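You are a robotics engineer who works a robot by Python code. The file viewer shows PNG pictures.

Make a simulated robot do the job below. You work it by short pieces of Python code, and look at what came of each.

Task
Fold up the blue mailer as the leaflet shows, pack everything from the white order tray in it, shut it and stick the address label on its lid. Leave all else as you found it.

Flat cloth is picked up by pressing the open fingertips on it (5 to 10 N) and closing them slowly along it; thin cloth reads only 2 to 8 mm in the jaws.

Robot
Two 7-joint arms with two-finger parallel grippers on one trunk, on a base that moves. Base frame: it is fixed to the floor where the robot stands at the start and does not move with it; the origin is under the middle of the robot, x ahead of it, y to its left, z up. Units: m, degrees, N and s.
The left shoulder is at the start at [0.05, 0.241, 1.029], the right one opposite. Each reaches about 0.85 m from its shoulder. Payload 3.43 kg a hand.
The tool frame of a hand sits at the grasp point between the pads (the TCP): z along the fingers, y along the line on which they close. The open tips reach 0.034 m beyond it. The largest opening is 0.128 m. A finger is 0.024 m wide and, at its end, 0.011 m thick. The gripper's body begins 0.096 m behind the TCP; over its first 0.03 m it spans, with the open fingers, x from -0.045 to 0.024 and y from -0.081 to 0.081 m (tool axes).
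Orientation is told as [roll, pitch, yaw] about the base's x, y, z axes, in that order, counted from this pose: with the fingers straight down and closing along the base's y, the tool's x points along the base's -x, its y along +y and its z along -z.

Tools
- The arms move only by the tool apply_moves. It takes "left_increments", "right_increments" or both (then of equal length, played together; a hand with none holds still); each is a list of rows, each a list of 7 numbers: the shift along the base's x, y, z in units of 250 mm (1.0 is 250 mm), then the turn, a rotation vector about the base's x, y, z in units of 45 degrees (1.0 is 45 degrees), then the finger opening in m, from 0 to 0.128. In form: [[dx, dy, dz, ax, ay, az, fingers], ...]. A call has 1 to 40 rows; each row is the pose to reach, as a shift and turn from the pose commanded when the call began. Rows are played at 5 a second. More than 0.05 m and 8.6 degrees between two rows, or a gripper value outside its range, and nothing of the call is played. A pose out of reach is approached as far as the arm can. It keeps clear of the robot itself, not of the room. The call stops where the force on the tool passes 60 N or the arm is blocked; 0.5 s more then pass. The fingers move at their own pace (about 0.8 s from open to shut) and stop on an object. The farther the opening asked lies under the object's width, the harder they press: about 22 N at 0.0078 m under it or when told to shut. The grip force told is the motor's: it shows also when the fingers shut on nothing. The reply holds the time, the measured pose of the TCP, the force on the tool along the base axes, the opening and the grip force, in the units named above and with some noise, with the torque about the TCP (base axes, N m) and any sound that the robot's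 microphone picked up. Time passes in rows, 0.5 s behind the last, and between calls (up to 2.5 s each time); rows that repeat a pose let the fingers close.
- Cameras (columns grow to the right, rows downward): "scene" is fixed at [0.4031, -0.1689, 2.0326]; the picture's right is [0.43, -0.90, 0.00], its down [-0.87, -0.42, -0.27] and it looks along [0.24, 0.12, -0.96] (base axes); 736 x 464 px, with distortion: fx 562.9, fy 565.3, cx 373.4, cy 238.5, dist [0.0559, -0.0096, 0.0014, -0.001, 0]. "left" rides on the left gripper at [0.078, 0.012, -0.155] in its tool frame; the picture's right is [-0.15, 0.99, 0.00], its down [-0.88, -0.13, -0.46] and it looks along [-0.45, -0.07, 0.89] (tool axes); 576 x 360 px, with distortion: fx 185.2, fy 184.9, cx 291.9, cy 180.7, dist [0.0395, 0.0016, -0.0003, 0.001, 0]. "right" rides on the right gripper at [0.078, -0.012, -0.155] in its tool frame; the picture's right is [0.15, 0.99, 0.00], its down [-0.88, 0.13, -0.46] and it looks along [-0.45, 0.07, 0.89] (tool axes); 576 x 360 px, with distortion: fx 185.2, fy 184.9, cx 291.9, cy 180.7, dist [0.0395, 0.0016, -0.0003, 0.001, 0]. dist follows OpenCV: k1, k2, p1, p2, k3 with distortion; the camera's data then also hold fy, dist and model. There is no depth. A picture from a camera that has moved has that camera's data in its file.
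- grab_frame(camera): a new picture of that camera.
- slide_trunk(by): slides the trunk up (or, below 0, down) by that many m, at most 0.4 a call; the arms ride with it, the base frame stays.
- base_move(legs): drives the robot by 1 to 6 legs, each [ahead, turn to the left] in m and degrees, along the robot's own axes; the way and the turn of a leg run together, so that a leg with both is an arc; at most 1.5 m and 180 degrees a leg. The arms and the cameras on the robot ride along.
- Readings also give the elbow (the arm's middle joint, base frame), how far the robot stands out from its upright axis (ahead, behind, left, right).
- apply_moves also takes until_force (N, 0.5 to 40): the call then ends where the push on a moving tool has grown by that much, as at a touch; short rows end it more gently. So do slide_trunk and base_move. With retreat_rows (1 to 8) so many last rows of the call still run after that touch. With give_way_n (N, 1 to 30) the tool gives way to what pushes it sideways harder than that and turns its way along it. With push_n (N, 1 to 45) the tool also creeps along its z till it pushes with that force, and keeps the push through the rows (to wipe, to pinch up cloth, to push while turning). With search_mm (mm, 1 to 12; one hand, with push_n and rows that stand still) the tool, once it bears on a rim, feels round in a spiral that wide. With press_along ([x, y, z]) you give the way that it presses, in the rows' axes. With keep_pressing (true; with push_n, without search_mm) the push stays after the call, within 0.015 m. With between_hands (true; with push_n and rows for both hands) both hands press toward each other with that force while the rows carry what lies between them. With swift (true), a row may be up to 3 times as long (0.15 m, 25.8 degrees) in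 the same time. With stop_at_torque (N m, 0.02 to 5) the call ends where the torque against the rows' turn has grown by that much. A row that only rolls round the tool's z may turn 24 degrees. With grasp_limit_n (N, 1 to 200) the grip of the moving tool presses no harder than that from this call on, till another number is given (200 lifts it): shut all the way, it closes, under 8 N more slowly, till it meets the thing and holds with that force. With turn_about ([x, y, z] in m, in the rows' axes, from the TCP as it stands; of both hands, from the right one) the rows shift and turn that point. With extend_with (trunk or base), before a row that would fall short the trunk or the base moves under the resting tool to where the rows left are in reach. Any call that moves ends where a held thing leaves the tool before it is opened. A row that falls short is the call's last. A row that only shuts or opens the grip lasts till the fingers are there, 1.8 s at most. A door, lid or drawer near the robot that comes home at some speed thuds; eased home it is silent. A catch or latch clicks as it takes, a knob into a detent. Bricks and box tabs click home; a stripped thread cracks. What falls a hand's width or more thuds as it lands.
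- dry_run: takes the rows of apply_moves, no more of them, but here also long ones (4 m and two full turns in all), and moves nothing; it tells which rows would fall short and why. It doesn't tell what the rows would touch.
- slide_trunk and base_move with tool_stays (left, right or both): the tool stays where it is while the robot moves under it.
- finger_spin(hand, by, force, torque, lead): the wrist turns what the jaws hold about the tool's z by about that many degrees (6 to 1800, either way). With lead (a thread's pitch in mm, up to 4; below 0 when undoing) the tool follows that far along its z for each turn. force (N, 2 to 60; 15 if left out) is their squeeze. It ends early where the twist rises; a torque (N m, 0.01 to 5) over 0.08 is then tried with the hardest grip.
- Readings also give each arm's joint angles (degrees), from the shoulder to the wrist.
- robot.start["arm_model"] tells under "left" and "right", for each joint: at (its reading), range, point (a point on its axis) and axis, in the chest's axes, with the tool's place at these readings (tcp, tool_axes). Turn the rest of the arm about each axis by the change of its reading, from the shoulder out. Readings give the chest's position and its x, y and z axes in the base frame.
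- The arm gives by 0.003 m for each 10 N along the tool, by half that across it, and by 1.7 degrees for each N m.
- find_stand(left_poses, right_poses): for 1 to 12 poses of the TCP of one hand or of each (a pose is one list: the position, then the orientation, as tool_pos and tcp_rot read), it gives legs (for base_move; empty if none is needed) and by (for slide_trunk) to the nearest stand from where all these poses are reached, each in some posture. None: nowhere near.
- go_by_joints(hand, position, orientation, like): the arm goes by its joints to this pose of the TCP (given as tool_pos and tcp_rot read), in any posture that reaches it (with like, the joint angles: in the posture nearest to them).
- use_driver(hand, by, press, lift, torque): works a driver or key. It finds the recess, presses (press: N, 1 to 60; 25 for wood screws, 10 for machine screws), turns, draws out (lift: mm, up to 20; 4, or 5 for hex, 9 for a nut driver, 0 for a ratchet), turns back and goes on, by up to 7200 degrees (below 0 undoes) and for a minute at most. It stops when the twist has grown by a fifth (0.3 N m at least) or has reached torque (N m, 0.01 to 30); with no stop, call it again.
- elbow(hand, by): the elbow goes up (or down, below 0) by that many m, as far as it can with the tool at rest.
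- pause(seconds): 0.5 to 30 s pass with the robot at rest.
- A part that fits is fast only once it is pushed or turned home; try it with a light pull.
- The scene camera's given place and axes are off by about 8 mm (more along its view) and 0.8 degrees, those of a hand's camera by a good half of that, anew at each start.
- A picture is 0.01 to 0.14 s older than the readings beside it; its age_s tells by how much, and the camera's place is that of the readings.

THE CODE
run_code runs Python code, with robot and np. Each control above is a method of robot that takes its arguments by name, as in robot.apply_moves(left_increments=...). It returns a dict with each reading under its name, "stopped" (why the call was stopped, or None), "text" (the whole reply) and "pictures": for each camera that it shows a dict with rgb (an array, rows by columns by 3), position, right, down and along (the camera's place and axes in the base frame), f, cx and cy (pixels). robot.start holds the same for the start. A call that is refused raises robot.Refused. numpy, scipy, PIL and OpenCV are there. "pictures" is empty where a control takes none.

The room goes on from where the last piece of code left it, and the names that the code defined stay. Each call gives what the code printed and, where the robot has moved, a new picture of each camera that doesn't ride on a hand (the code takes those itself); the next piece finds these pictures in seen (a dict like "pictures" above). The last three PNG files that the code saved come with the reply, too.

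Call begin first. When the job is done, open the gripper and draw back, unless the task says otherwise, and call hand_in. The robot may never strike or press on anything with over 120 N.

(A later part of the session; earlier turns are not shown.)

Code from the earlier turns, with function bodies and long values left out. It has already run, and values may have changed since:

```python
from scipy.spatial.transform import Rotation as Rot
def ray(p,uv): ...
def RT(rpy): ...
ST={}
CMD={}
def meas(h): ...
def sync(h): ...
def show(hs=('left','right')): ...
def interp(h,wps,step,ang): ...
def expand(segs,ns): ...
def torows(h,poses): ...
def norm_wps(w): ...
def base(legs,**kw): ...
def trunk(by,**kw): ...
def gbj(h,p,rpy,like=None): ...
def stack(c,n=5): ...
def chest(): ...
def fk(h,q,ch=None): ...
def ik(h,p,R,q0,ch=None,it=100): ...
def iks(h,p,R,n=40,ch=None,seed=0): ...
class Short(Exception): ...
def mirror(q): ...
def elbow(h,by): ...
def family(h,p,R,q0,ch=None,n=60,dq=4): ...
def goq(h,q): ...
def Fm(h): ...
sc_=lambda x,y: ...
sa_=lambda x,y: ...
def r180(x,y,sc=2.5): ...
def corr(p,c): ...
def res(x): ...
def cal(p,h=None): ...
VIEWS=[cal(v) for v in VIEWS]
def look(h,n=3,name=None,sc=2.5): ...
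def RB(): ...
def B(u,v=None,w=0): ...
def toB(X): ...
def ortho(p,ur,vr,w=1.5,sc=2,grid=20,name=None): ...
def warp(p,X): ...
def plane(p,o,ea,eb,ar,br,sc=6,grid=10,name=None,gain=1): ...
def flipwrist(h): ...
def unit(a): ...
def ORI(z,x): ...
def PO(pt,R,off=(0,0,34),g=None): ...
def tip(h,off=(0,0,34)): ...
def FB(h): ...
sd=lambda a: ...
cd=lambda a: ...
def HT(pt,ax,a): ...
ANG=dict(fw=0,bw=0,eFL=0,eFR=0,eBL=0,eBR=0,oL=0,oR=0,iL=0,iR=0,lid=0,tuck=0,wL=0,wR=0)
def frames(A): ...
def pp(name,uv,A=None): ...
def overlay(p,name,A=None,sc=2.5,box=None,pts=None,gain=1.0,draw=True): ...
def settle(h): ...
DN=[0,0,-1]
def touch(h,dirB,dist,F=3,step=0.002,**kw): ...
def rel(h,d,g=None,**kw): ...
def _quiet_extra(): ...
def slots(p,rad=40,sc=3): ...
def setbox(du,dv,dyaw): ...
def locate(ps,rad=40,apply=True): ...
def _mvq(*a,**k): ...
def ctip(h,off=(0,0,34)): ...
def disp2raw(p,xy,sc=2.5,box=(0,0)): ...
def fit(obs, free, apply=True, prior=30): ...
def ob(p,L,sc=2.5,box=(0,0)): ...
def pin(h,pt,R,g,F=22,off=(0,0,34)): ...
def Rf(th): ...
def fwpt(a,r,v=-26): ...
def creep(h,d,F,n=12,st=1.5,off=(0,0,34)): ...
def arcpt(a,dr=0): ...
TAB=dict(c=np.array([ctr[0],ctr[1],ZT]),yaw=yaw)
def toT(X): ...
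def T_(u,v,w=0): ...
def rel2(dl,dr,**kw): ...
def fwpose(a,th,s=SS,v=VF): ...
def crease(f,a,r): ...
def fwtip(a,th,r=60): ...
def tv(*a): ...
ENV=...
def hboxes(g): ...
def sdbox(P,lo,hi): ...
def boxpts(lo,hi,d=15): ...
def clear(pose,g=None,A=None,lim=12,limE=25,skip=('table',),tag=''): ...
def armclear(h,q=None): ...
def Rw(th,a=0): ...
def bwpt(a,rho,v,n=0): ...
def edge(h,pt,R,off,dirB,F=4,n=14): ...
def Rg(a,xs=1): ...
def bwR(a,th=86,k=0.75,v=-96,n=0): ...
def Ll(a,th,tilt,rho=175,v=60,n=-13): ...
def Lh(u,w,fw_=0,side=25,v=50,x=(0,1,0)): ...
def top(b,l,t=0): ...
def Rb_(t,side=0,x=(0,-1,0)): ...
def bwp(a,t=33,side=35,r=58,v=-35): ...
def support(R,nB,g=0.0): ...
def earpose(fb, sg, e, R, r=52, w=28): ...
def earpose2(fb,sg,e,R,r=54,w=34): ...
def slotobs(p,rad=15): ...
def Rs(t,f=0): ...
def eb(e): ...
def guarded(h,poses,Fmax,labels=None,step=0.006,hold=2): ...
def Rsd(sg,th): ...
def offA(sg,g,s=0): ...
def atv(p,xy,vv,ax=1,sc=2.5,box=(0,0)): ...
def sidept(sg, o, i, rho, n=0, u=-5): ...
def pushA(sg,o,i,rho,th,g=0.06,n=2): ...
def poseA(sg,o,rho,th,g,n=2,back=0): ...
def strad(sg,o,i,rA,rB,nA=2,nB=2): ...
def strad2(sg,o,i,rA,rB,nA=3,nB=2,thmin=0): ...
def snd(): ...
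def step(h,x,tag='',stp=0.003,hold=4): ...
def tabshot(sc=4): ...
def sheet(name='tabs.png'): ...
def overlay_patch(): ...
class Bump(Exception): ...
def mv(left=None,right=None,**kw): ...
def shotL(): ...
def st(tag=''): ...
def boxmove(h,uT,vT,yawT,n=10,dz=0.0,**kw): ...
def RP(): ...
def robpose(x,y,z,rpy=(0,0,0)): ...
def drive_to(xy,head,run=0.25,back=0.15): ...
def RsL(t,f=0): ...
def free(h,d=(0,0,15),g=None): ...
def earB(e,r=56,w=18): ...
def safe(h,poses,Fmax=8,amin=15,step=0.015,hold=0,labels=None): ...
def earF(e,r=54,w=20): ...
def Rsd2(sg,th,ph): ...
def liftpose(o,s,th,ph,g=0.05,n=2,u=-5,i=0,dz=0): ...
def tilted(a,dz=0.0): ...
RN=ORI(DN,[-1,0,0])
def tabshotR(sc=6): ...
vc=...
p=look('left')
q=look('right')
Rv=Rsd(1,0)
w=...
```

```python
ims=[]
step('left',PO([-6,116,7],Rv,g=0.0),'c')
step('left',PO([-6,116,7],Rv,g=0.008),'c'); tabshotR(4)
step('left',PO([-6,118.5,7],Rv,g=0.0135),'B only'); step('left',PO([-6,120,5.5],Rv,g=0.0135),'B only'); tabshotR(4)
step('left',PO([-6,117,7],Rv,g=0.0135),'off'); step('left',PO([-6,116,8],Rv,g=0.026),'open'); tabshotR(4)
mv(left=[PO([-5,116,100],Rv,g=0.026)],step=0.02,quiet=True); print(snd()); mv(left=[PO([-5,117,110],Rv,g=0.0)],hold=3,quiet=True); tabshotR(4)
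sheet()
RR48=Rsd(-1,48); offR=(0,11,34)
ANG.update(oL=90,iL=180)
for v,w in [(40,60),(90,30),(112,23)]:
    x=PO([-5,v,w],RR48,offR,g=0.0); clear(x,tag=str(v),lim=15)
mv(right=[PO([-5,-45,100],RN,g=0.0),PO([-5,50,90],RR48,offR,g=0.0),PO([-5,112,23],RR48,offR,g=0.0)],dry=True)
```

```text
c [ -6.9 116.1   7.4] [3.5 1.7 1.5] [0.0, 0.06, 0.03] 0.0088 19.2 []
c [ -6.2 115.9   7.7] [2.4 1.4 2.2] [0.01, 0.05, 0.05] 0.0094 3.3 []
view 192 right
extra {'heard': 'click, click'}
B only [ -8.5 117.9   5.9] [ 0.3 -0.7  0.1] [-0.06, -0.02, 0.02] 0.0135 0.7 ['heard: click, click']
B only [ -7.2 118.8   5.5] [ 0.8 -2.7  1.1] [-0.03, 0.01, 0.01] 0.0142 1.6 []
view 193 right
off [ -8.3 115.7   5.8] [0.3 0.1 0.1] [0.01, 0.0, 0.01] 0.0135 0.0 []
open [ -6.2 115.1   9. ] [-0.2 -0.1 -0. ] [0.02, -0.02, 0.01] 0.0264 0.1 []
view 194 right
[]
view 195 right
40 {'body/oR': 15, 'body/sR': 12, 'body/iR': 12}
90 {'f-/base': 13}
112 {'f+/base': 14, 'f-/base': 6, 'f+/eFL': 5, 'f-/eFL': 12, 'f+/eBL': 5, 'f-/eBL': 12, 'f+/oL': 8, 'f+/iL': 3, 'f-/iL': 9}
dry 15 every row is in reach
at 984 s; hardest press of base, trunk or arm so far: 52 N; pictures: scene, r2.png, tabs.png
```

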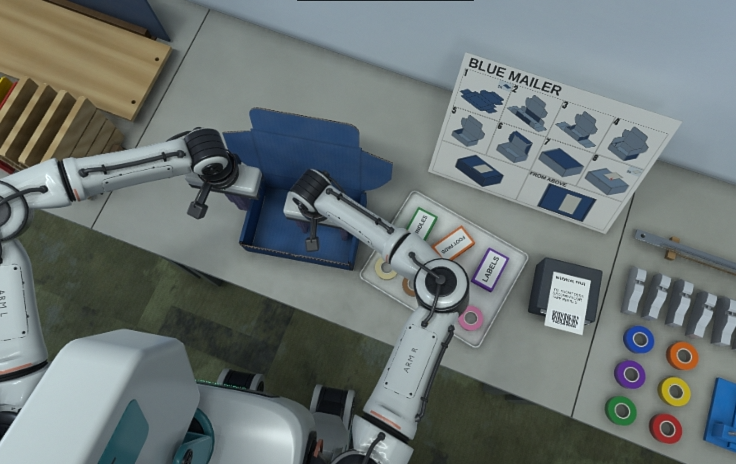

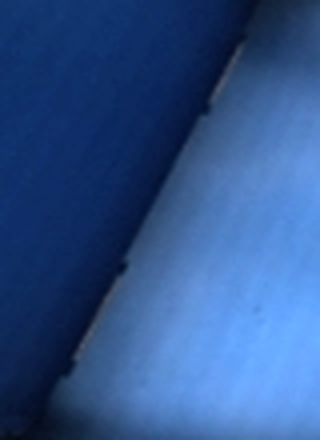

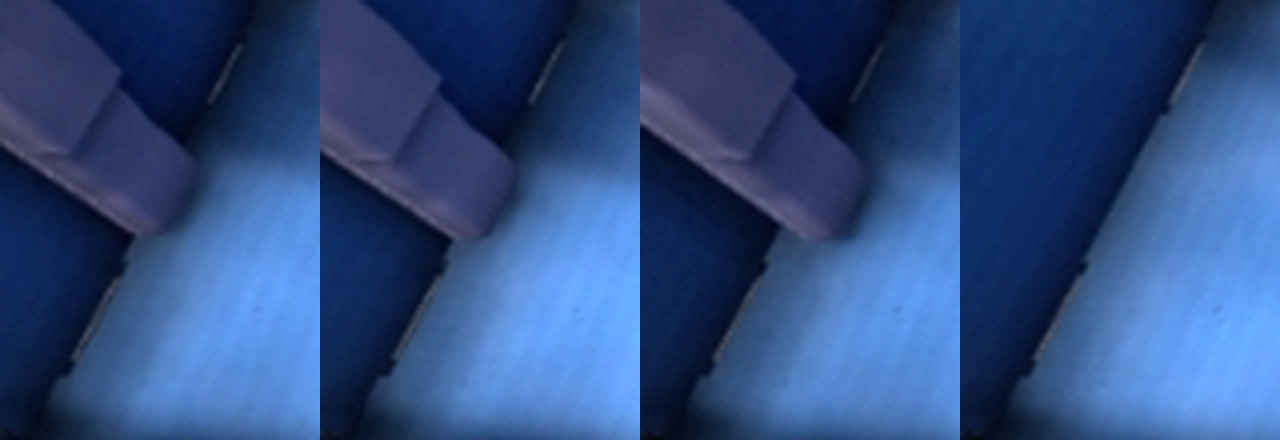

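```python
def presstop(h,v,u=-5,F=22):
    R=Rsd(1,0)
    mv(**{h:[PO([u,v,86],R,g=0.0)]},hold=1,quiet=True)
    touch(h,DN,14,F=2.5,quiet=True)
    for k in range(8):
        rel(h,[0,0,-2],hold=2,quiet=True); f=FB(h); print(h,tip(h).round(1),f.round(1),snd())
        if f[2]>F: break
    return
ims=[]; tabshotR(6)
presstop('left',116); tabshotR(6)
free('left',(0,0,30)); print(snd()); tabshotR(6); sheet()
free('right',(0,0,20))
mv(right=[PO([-5,-45,105],RN,g=0.08),PO([-5,-117,105],RN,g=0.0)],hold=2,quiet=True)
presstop('right',-118.5)
free('right',(0,0,30)); print(snd())
```

```text
view 196 right
STOPPED: stopped in row 7 (left hand): the force on the tool changed by as much as was asked; the commanded pose now lies on the row's line, as far along as the tool got
left [ -5.5 116.7  75.9] [0.2 0.5 2.5] []
left [ -6.6 115.7  75.5] [1.2 0.8 7. ] []
left [ -6.5 115.7  75.4] [-0.5  1.7  9.3] []
left [ -6.6 115.6  75. ] [-1.5  2.6 14.4] []
left [ -6.1 114.9  76.1] [-1.5  2.9 17.1] []
left [ -6.1 114.8  75.9] [-2.   2.  20.4] []
left [ -6.1 114.7  75.7] [-4.6  2.9 25.8] []
view 197 right
[]
view 198 right
!! off right 0.0155 0.2
STOPPED: stopped in row 7 (right hand): the force on the tool changed by as much as was asked; the commanded pose now lies on the row's line, as far along as the tool got
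right [  -4.5 -119.7   77.5] [-0.9 -0.6  3.7] []
right [  -4.5 -119.4   77.5] [-0.8 -0.7  5.9] []
right [  -4.4 -119.4   77.4] [-1.9 -1.2 11.1] []
right [  -4.4 -119.3   77.2] [-2.7 -1.5 15. ] []
right [  -4.5 -119.3   77.1] [-2.7 -2.9 18.7] []
right [  -4.5 -119.2   77. ] [-3.6 -2.4 22. ] []
[]
at 1008 s; hardest press of base, trunk or arm so far: 52 N; pictures: scene, r2.png, tabs.png
```

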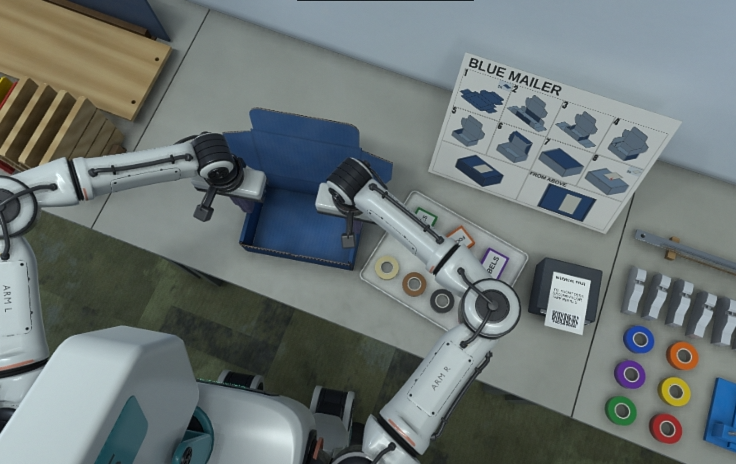

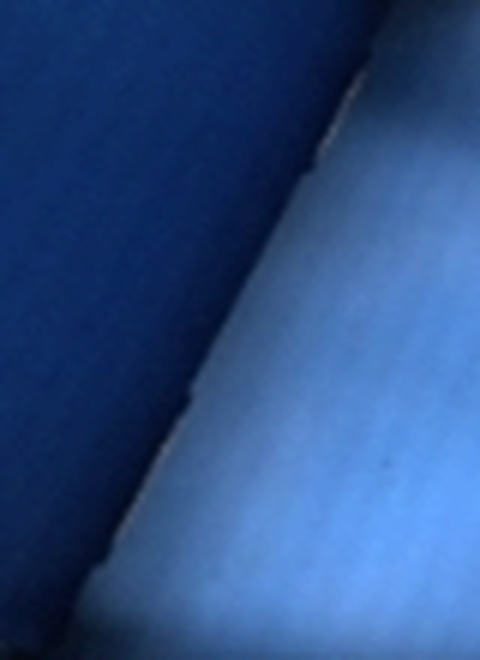

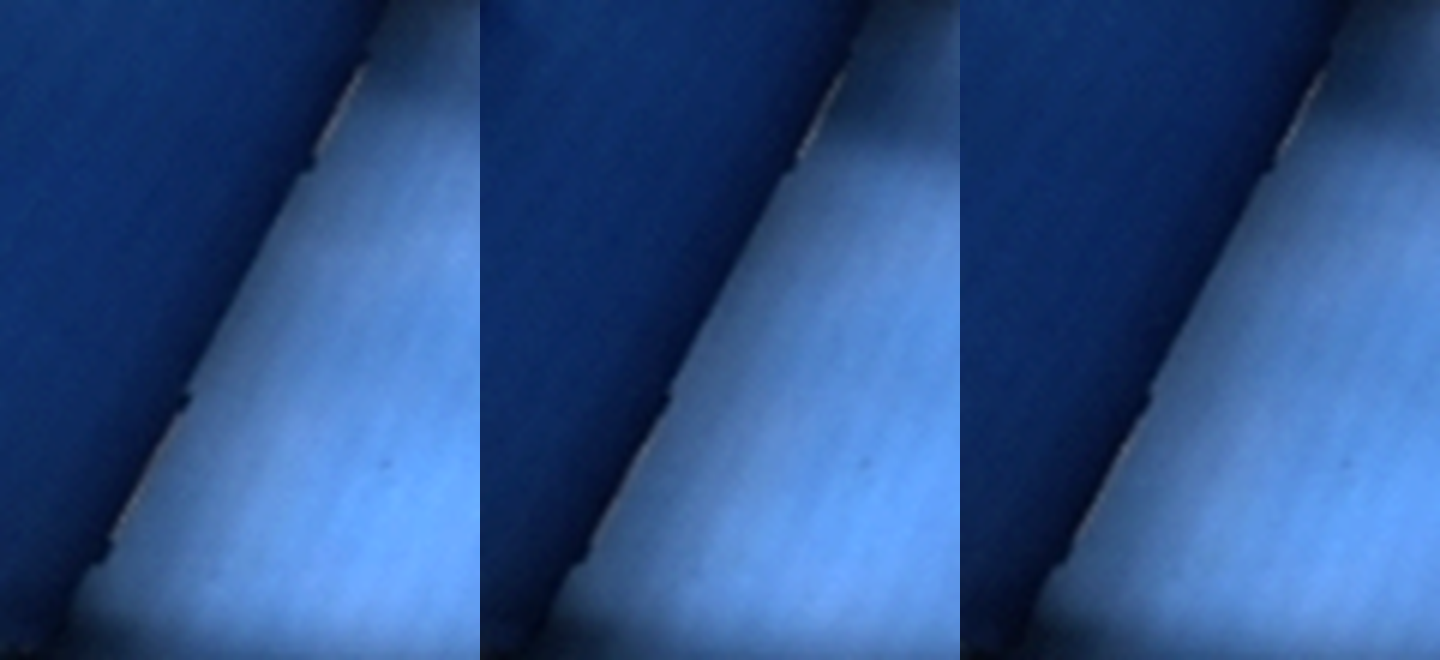

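```python
RN=ORI(DN,[-1,0,0])
mv(left=[PO([-20,130,140],RN,g=0.0)],right=[PO([-10,-110,140],RN,g=0.128)],hold=2,quiet=True)
p=look('left'); q=look('right'); iL,iR0=len(VIEWS)-2,len(VIEWS)-1
overlay(p,'l.png',gain=1.3); overlay(q,'r.png',gain=1.3)
def TP(u,v,w,yaw=0,g=None,off=(0,0,34)):
    R=RT([0,0,TAB['yaw']+yaw]); return (T_(u,v,w)-R@np.array(off,float)/1000,R,g)
mv(right=[TP(0,-400,130,g=0.128)],hold=2); q1=look('right'); overlay(q1,'r1.png',gain=1.1,draw=False)
```

```text
view 199 left
view 200 right
R p [ 0.7553 -0.1015  0.9627] rpy [-0.2, 0.2, 4.9] F [-0.7, 0.2, -1.1] T [0.03, -0.03, 0.06] w 0.1274 gf 0.0 J [94, 49, -91, 88, 93, -92, 51]
view 201 right
at 1012 s; hardest press of base, trunk or arm so far: 52 N; pictures: scene, l.png, r.png, r1.png
```

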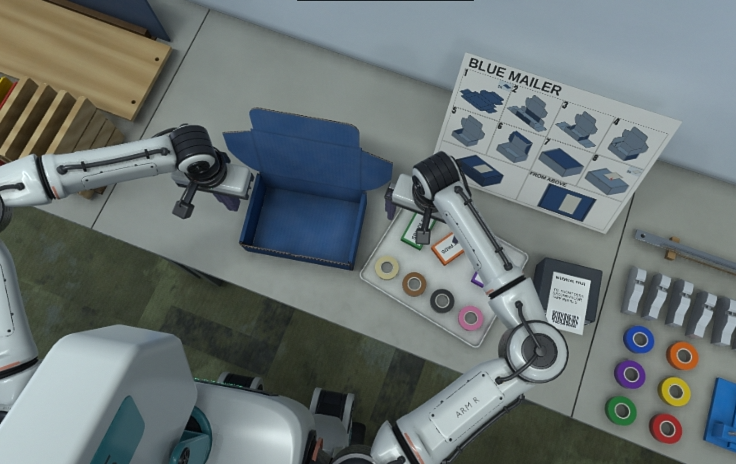

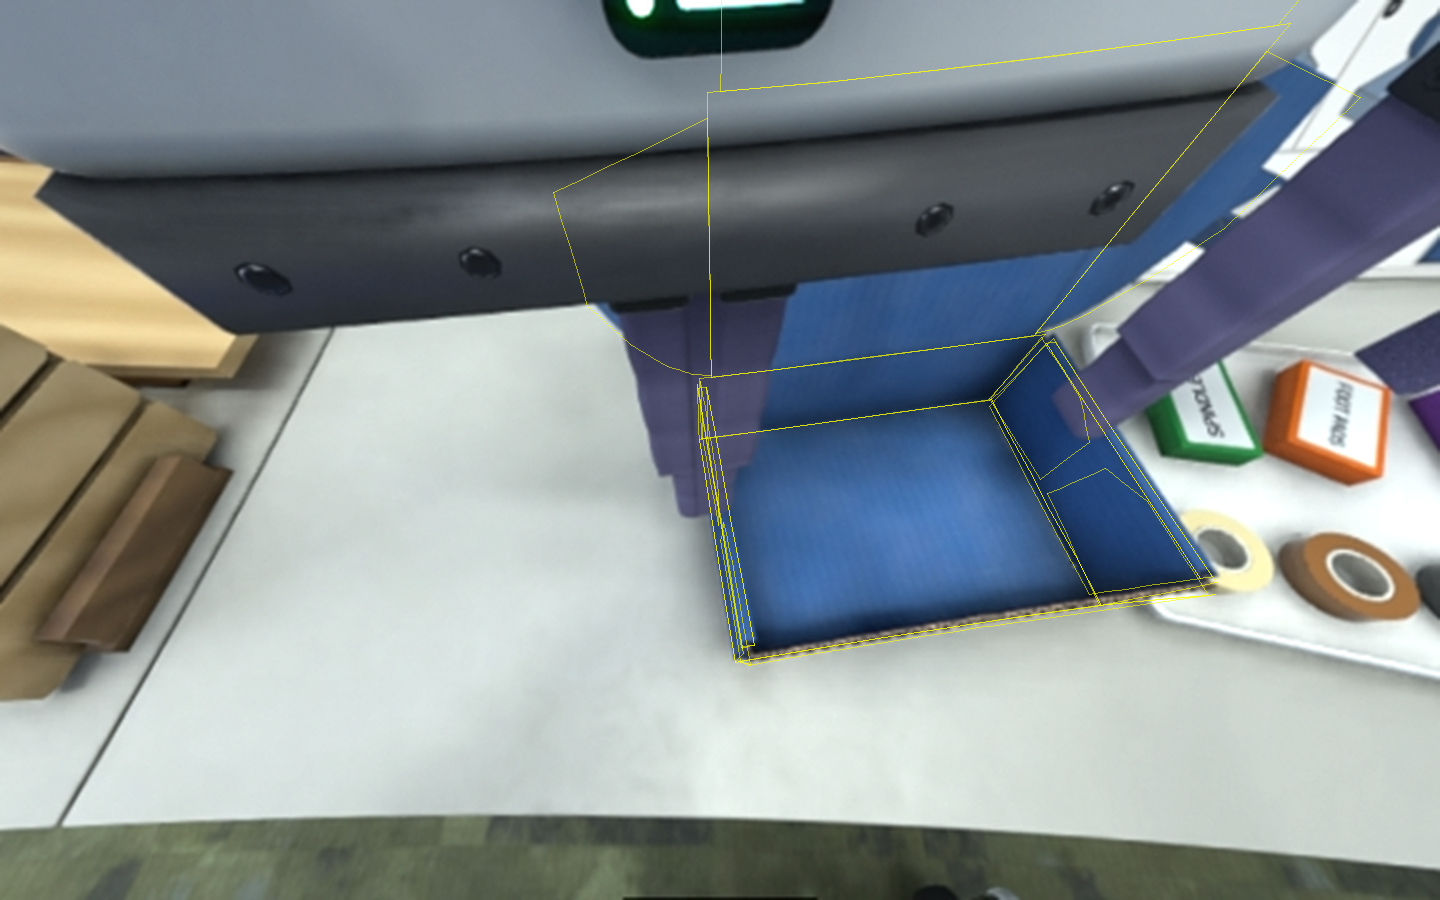

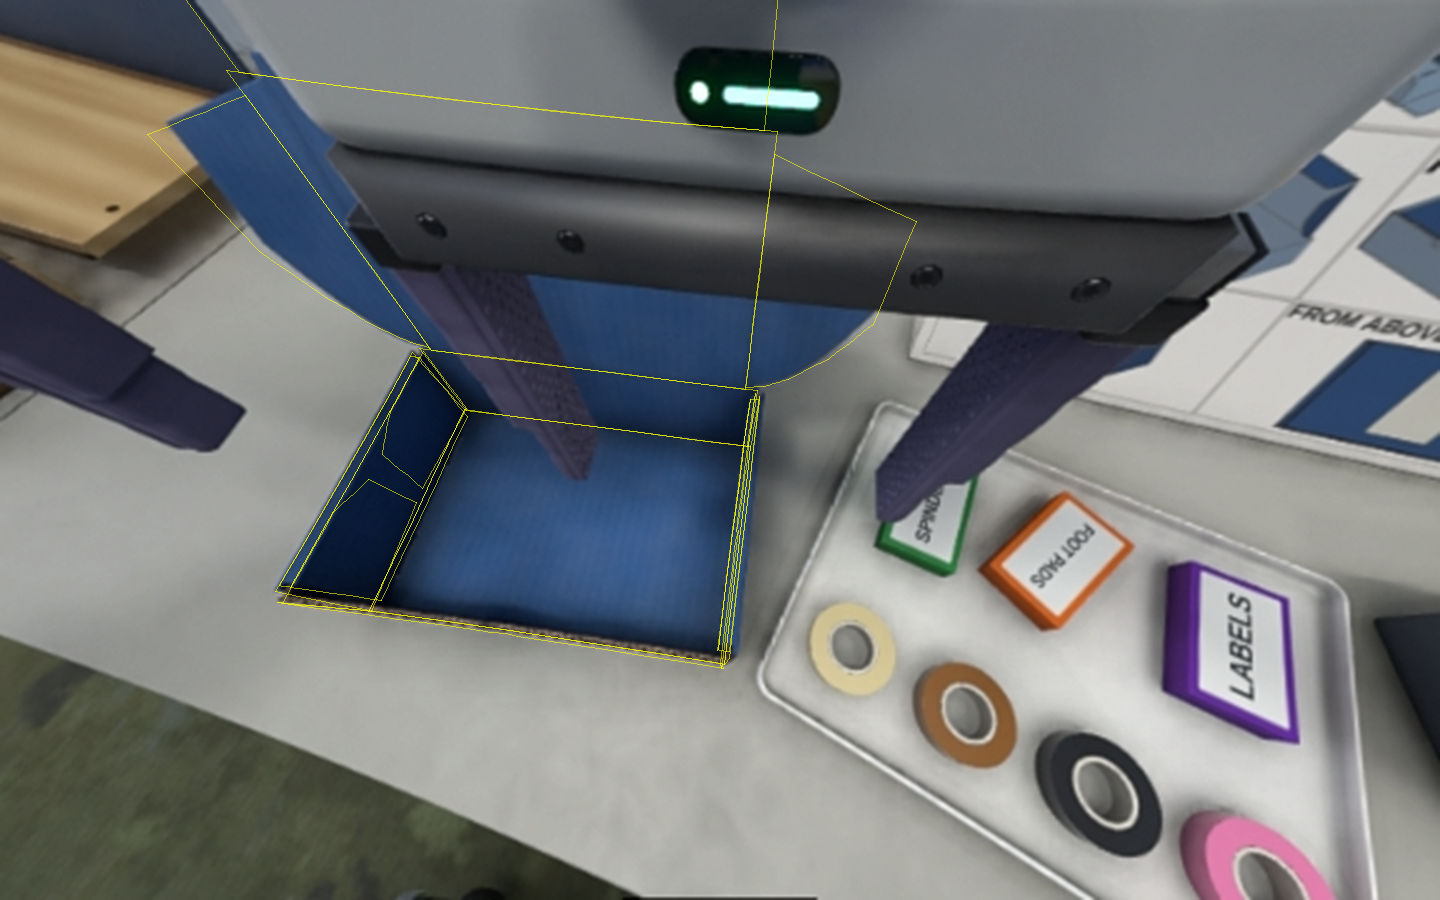

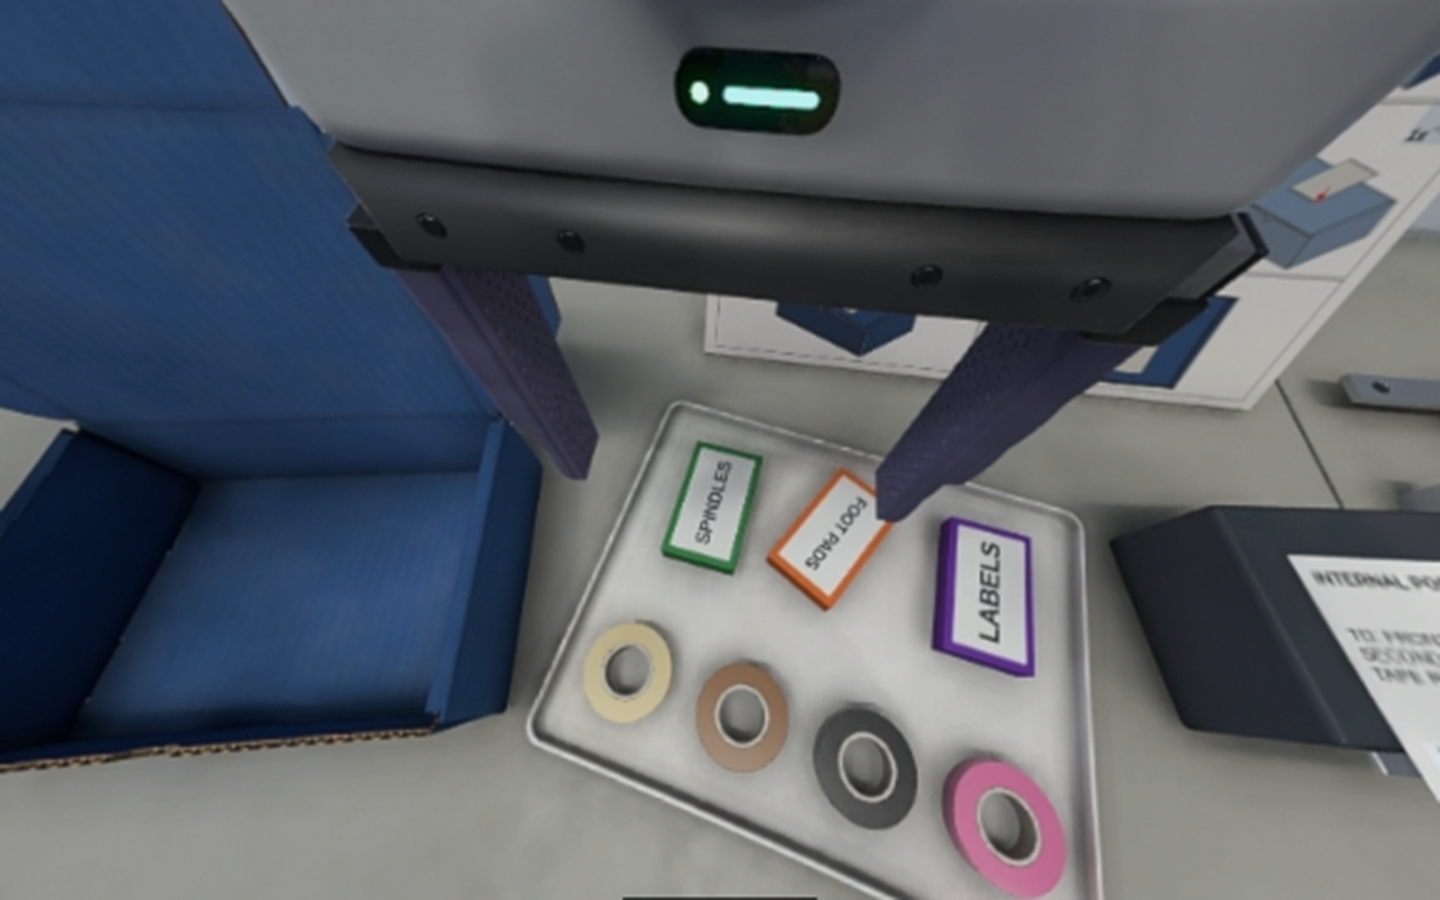

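```python
def TV(*obs):
    rays=[]
    for i,xy in obs:
        p=VIEWS[i]; rays.append((p['position'],unit(np.array(ray(p,disp2raw(p,xy,2.5,(0,0)))).reshape(-1)[-3:])))
    A=sum(np.eye(3)-np.outer(d,d) for o,d in rays); b=sum((np.eye(3)-np.outer(d,d))@o for o,d in rays); X=np.linalg.solve(A,b)
    return X,max(np.linalg.norm(np.cross(X-o,d)) for o,d in rays)*1000
F={'g':[[(201,(697,442)),(163,(925,420))],[(201,(762,456)),(163,(998,447))],[(201,(733,567)),(163,(970,560))],[(201,(663,550)),(163,(886,530))]],
'o':[[(201,(843,469)),(200,(1067,491)),(163,(1098,472))],[(200,(1135,546)),(163,(1178,533))],[(201,(829,606)),(200,(1058,625)),(163,(1094,624))],[(201,(769,560)),(200,(991,564)),(163,(1014,555))]],
'p':[[(201,(948,517)),(200,(1193,561))],[(201,(1031,535)),(200,(1290,590))],[(201,(1035,674)),(200,(1299,741))],[(201,(940,645)),(200,(1196,697))]],
'r':[[(201,(627,670)),(200,(853,648))],[(201,(742,716)),(200,(969,713))],[(201,(867,767)),(200,(1105,793))],[(201,(1008,826)),(200,(1270,884))]]}
FP={}
for k,L in F.items():
    FP[k]=[]
    for o in L:
        X,e=TV(*o); FP[k].append(toT(X)); print(k,toT(X).round(1),round(e,1))
```

```text
g [  68.6 -371.8   26.3] 0.6
g [  66.3 -419.8   21.2] 1.0
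g [ -15.2 -408.4   20.4] 0.6
g [ -10.3 -361.2   16.2] 1.1
o [  65.  -477.    22.7] 0.8
o [  48.3 -531.6    4.2] 0.3
o [ -30.7 -469.3   24. ] 0.8
o [  -6.3 -430.    24.1] 1.6
p [  35.6 -542.8   30.6] 0.4
p [  33.2 -592.8   29.8] 1.3
p [ -49.1 -585.7   22.1] 0.3
p [ -45.6 -530.4   32.9] 2.3
r [ -82.9 -354.2   19.7] 0.7
r [ -95.6 -423.1   19.6] 0.1
r [-108.8 -491.9   18.9] 0.5
r [-120.3 -559.3   21.1] 0.5
at 1012 s; hardest press of base, trunk or arm so far: 52 N; pictures: none, as the robot has not moved
```

```python
RTB=Rot.from_euler('z',TAB['yaw'],degrees=True).as_matrix()
mv(right=[TP(-5,-470,110,g=0.0)],hold=3,quiet=True); q2=look('right',n=5)
plane(q2,T_(0,0,21),-RTB[:,1],-RTB[:,0],(300,650),(-110,180),sc=4,grid=20,name='t.png')
overlay(q2,'r1.png',draw=False)
```

```text
view 202 right
at 1014 s; hardest press of base, trunk or arm so far: 52 N; pictures: scene, t.png, r1.png
```

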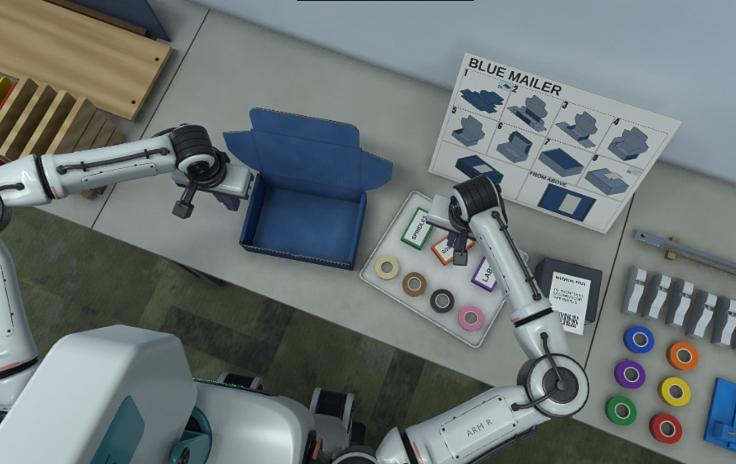

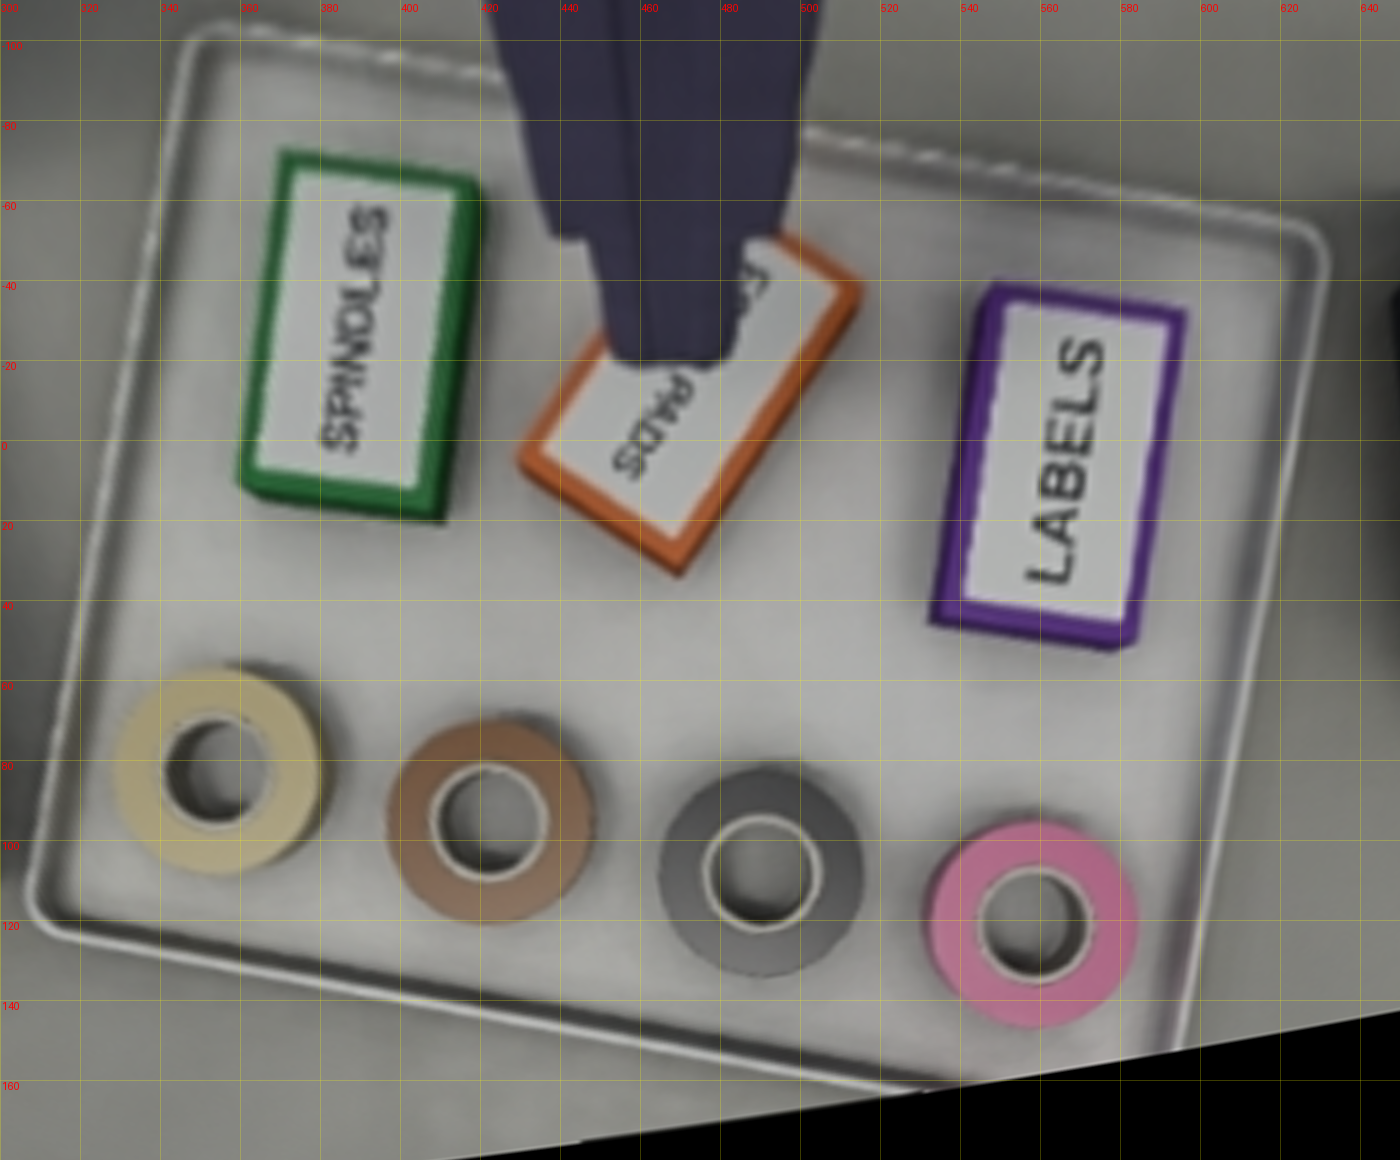

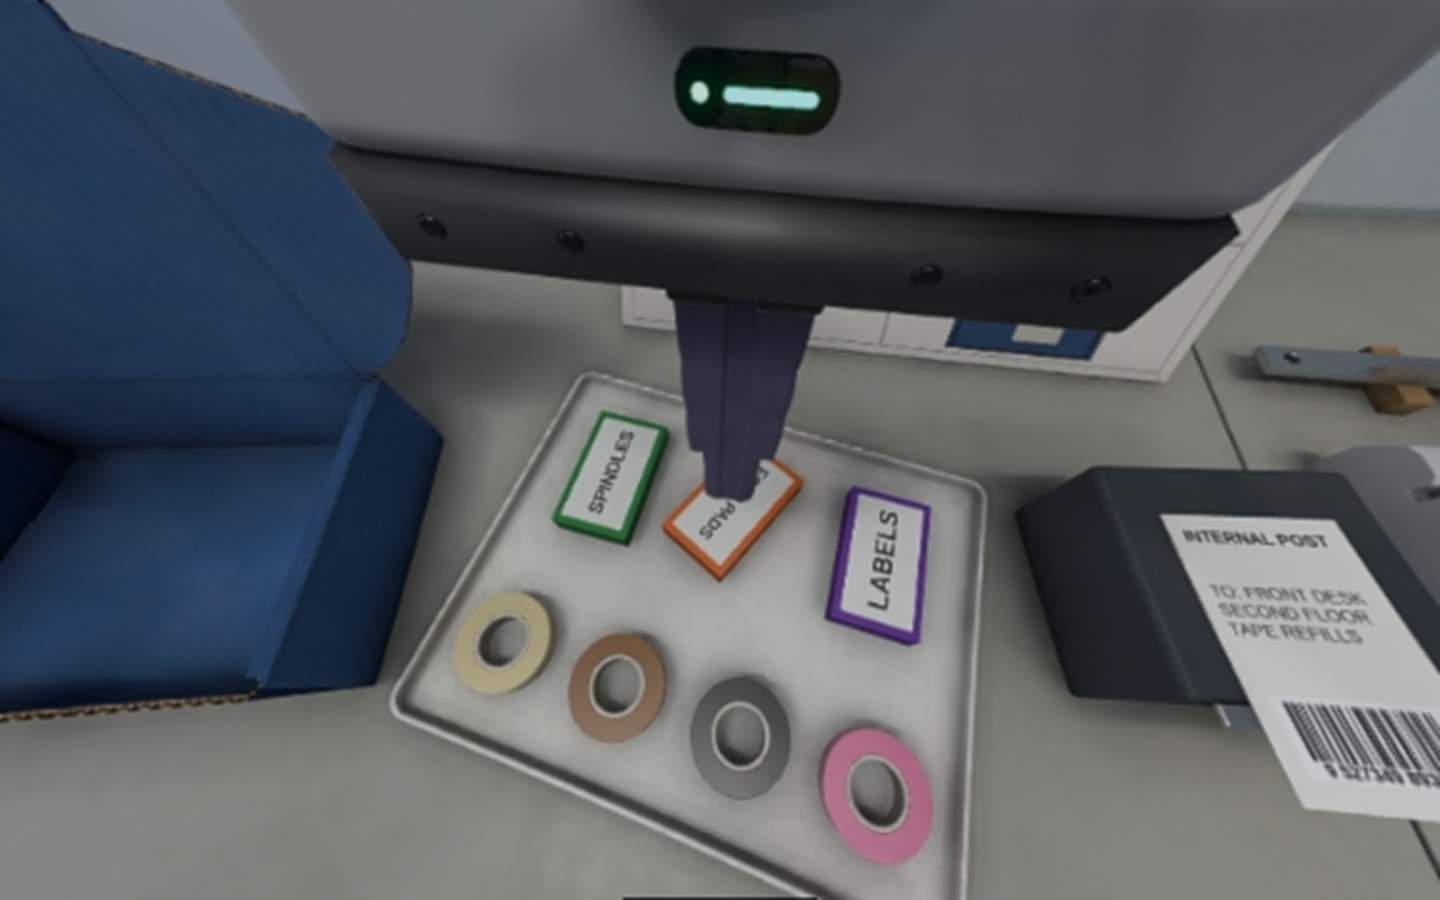

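```python
ANG.update(fw=88,bw=87,lid=-1,oL=90,iL=180,oR=90,iR=180)
ITEMS={'green':dict(p=(28,-389),yaw=-7.2,wd=49,top=20,to=(26,65),base=2.7),
'orange':dict(p=(17,-473),yaw=-33.5,wd=49,top=23,to=(26,-65),base=2.7),
'purple':dict(p=(-7.5,-563.5),yaw=-8.5,wd=49,top=28,to=(12,0),base=2.7),
'beige':dict(p=(-82,-354),yaw=34,wd=52,top=19.5,to=(26,62),base=20),
'brown':dict(p=(-95,-422),yaw=26,wd=52,top=19.5,to=(26,-62),base=23),
'black':dict(p=(-108,-490),yaw=26,wd=52,top=19.5,to=(38,0),base=28),
'pink':dict(p=(-121,-558),yaw=32,wd=52,top=19.5,to=(-16,0),base=28)}
mv(left=[PO([-60,260,150],RN,g=0.0)],quiet=True)
ENVb=dict(ENV)
for n,it in ITEMS.items():
    g=(it['wd']+9)/1000
    a=TP(*it['p'],7,it['yaw'],g); b=TP(*it['p'],108,it['yaw'],g); c=PO([*it['to'],108],RN,g=g); d=PO([*it['to'],it['base']+4],RN,g=g)
    for t,x in zip('abcd',(a,b,c,d)):
        o={k:v for k,v in (lambda: (lambda so: (setattr(__import__('sys'),'stdout',__import__('io').StringIO()),clear(x,lim=14),setattr(__import__('sys'),'stdout',so))[1])(__import__('sys').stdout))().items() if 'tray' not in k and 'base' not in k}
        if o: print(n,t,o)
    r=robot.dry_run(right_increments=torows('right',[b,a,b,c,d])); print(n,r['text'])
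```

```text
green d {'f+/eBL': 12, 'F+/eBL': 6, 'F+/oL': 9, 'F+/sL': 3, 'f+/iL': 9, 'F+/iL': 3}
green every row is in reach
orange d {'f-/eBR': 12, 'F-/eBR': 6, 'F-/oR': 9, 'F-/sR': 3, 'f-/iR': 9, 'F-/iR': 3}
orange every row is in reach
purple every row is in reach
beige d {'f+/eBL': 13, 'F+/eBL': 7, 'F+/oL': 10, 'f+/sL': 12, 'F+/sL': 4, 'f+/iL': 10, 'F+/iL': 4}
beige every row is in reach
brown d {'f-/eBR': 13, 'F-/eBR': 8, 'F-/oR': 11, 'f-/sR': 11, 'F-/sR': 4, 'f-/iR': 10, 'F-/iR': 5}
brown every row is in reach
black c {'body/tuck': 12}
black d {'body/lid': 7, 'wrist/lid': 14, 'body/tuck': 12, 'wrist/tuck': 12}
black every row is in reach
pink every row is in reach
at 1015 s; hardest press of base, trunk or arm so far: 52 N; pictures: scene
```

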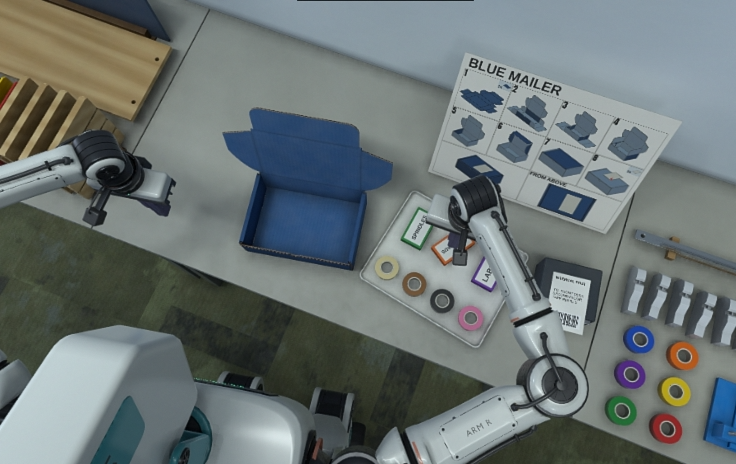

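```python
def pick(n,look_=False):
    it=ITEMS[n]; g=(it['wd']+it.get('op',12))/1000
    mv(right=[TP(*it['p'],108,it['yaw'],g)],quiet=True)
    mv(right=[TP(*it['p'],it['top']+12,it['yaw'],g)],step=0.02,hold=2,quiet=True)
    if look_: q=look('right'); overlay(q,'pre.png',draw=False,box=(180,120,400,290),sc=4)
    r=mv(right=[TP(*it['p'],7,it['yaw'],g)],step=0.003,until_force=4,hold=1,quiet=True)
    if r['stopped']: print('touched on the way down',toT(meas('right')[0])-[0,0,34]); return False
    rel('right',[0,0,0],g=(it['wd']-5.5)/1000,hold=5,quiet=True); print(n,'grip',ST['right_width'],ST['right_finger_force'],FB('right').round(1))
    it['wm']=ST['right_width']*1000
    if ST['right_finger_force']<4: print('no grip'); return False
    mv(right=[TP(*it['p'],30,it['yaw'])],step=0.008,quiet=True)
    mv(right=[TP(*it['p'],108,it['yaw'])],step=0.02,hold=2,quiet=True); print('held',ST['right_width'],ST['right_finger_force'],FB('right').round(1),snd())
    return True
def place(n):
    it=ITEMS[n]; RN=ORI(DN,[-1,0,0])
    pB=toB(CMD['right'][0])
    via=[PO([min(pB[0],0),min(pB[1]+30,-200),108],RN)] if pB[0]>-20 else []
    mv(right=via+[PO([0,-120,108],RN),PO([*it['to'],108],RN)],step=0.025,hold=1,quiet=True)
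    mv(right=[PO([*it['to'],it['base']+13],RN)],step=0.012,hold=1,until_force=5,quiet=True)
    r=mv(right=[PO([*it['to'],it['base']-3],RN)],step=0.0015,until_force=2.5,quiet=True); print('down',tip('right').round(1),FB('right').round(1))
    rel('right',[0,0,0],g=(it['wm']+6)/1000,hold=4,quiet=True)
    mv(right=[PO([*it['to'],it['base']+35],RN)],step=0.008,quiet=True); mv(right=[PO([*it['to'],108],RN)],step=0.025,quiet=True); print(snd())
def backtotray(n):
    it=ITEMS[n]; RN=ORI(DN,[-1,0,0])
    mv(right=[PO([-5,-120,110],RN),PO([-10,-230,110],RN)],quiet=True)
pick('green',True); q=look('right'); overlay(q,'r.png',draw=False)
```

```text
view 203 right
green grip 0.0487 13.2 [0.  0.  0.1]
held 0.0487 12.8 [ 0.1 -0.4 -0.3] []
view 204 right
at 1024 s; hardest press of base, trunk or arm so far: 52 N; pictures: scene, pre.png, r.png
```

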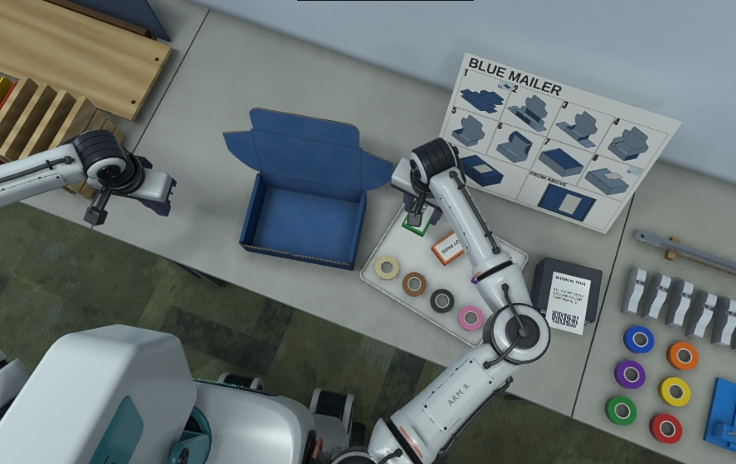

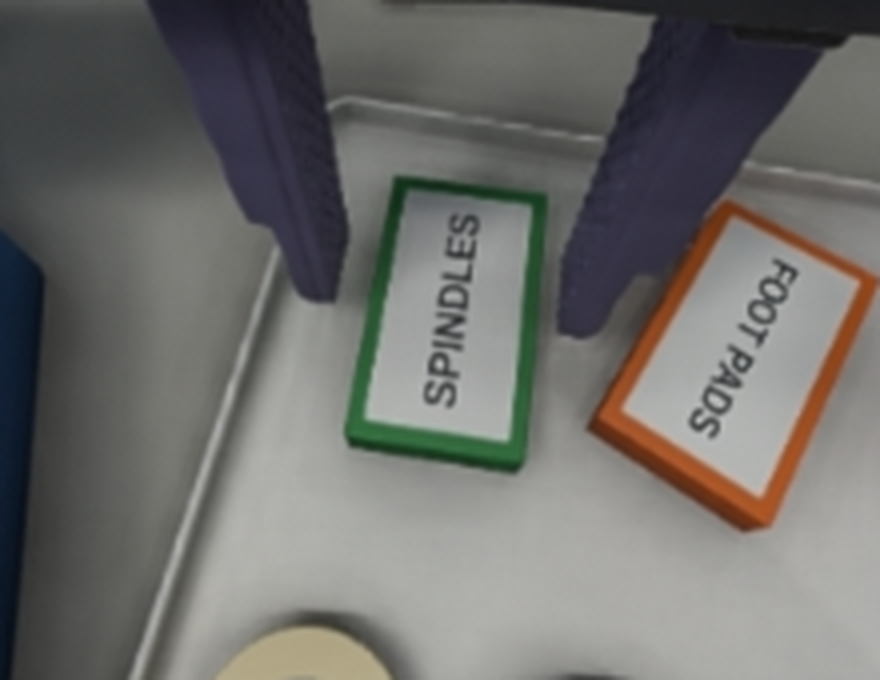

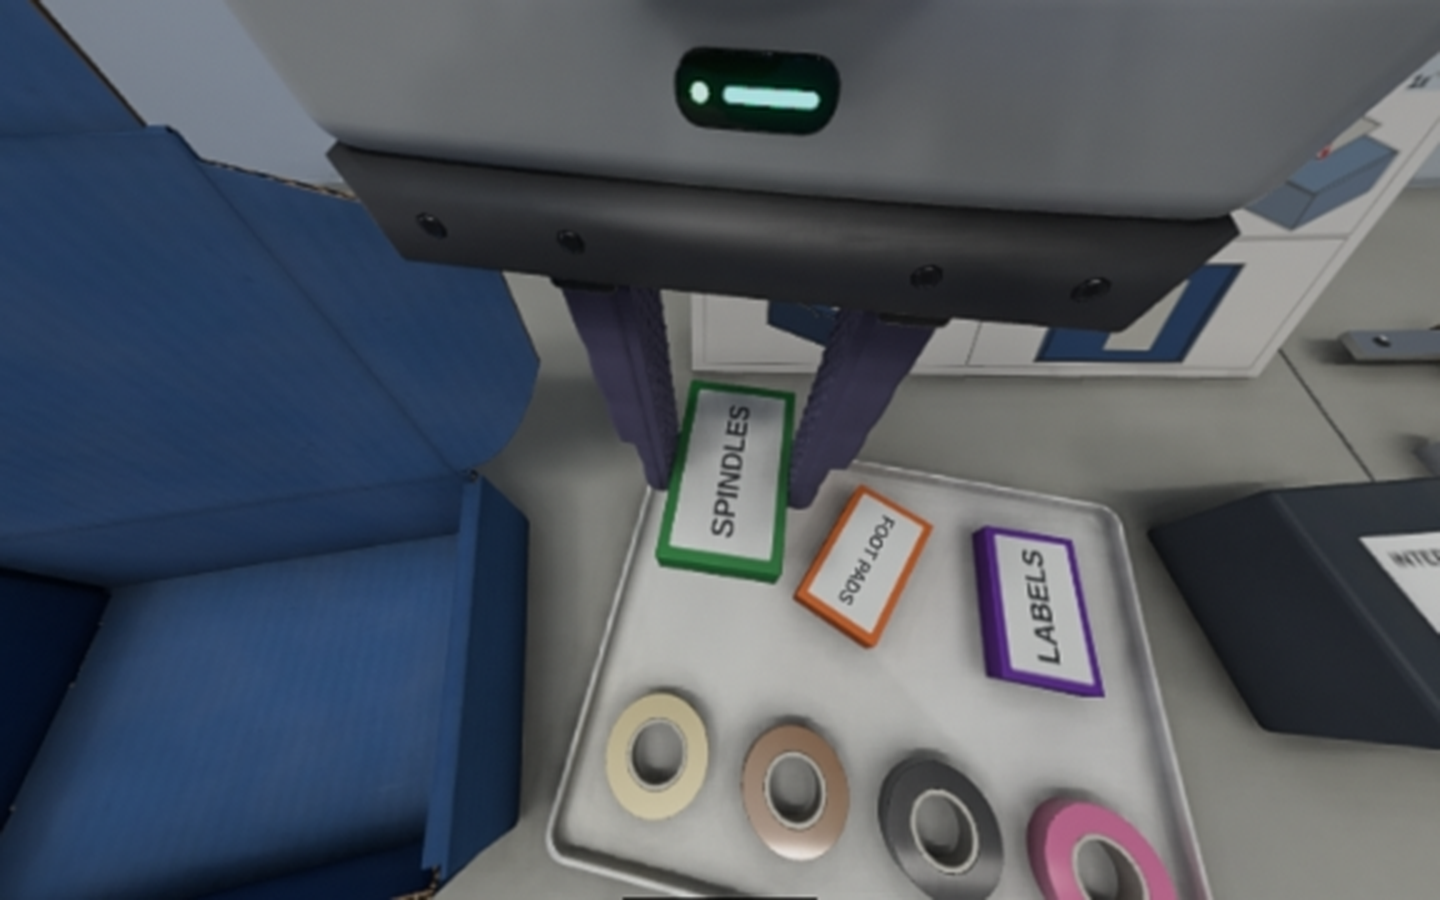

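```python
place('green'); mv(right=[PO([0,0,110],RN)],hold=1,quiet=True); q=look('right'); overlay(q,'r0.png',gain=1.3)
backtotray('orange')
if pick('orange'):
    place('orange'); mv(right=[PO([0,0,110],RN)],hold=1,quiet=True); q=look('right'); overlay(q,'r.png',gain=1.3)
```

```text
STOPPED: stopped in row 9 (right hand): the force on the tool changed by as much as was asked; the commanded pose now lies on the row's line, as far along as the tool got
down [27.3 65.7  6. ] [-0.   0.2  0.2]
[]
view 205 right
orange grip 0.0487 13.0 [-0.   0.2 -0.1]
held 0.0487 12.8 [-0.2  0.3 -0.3] []
STOPPED: stopped in row 10 (right hand): the force on the tool changed by as much as was asked; the commanded pose now lies on the row's line, as far along as the tool got
down [ 26.1 -66.5   6.2] [ 0.1 -0.1  0. ]
[]
view 206 right
at 1066 s; hardest press of base, trunk or arm so far: 52 N; pictures: scene, r0.png, r.png
```

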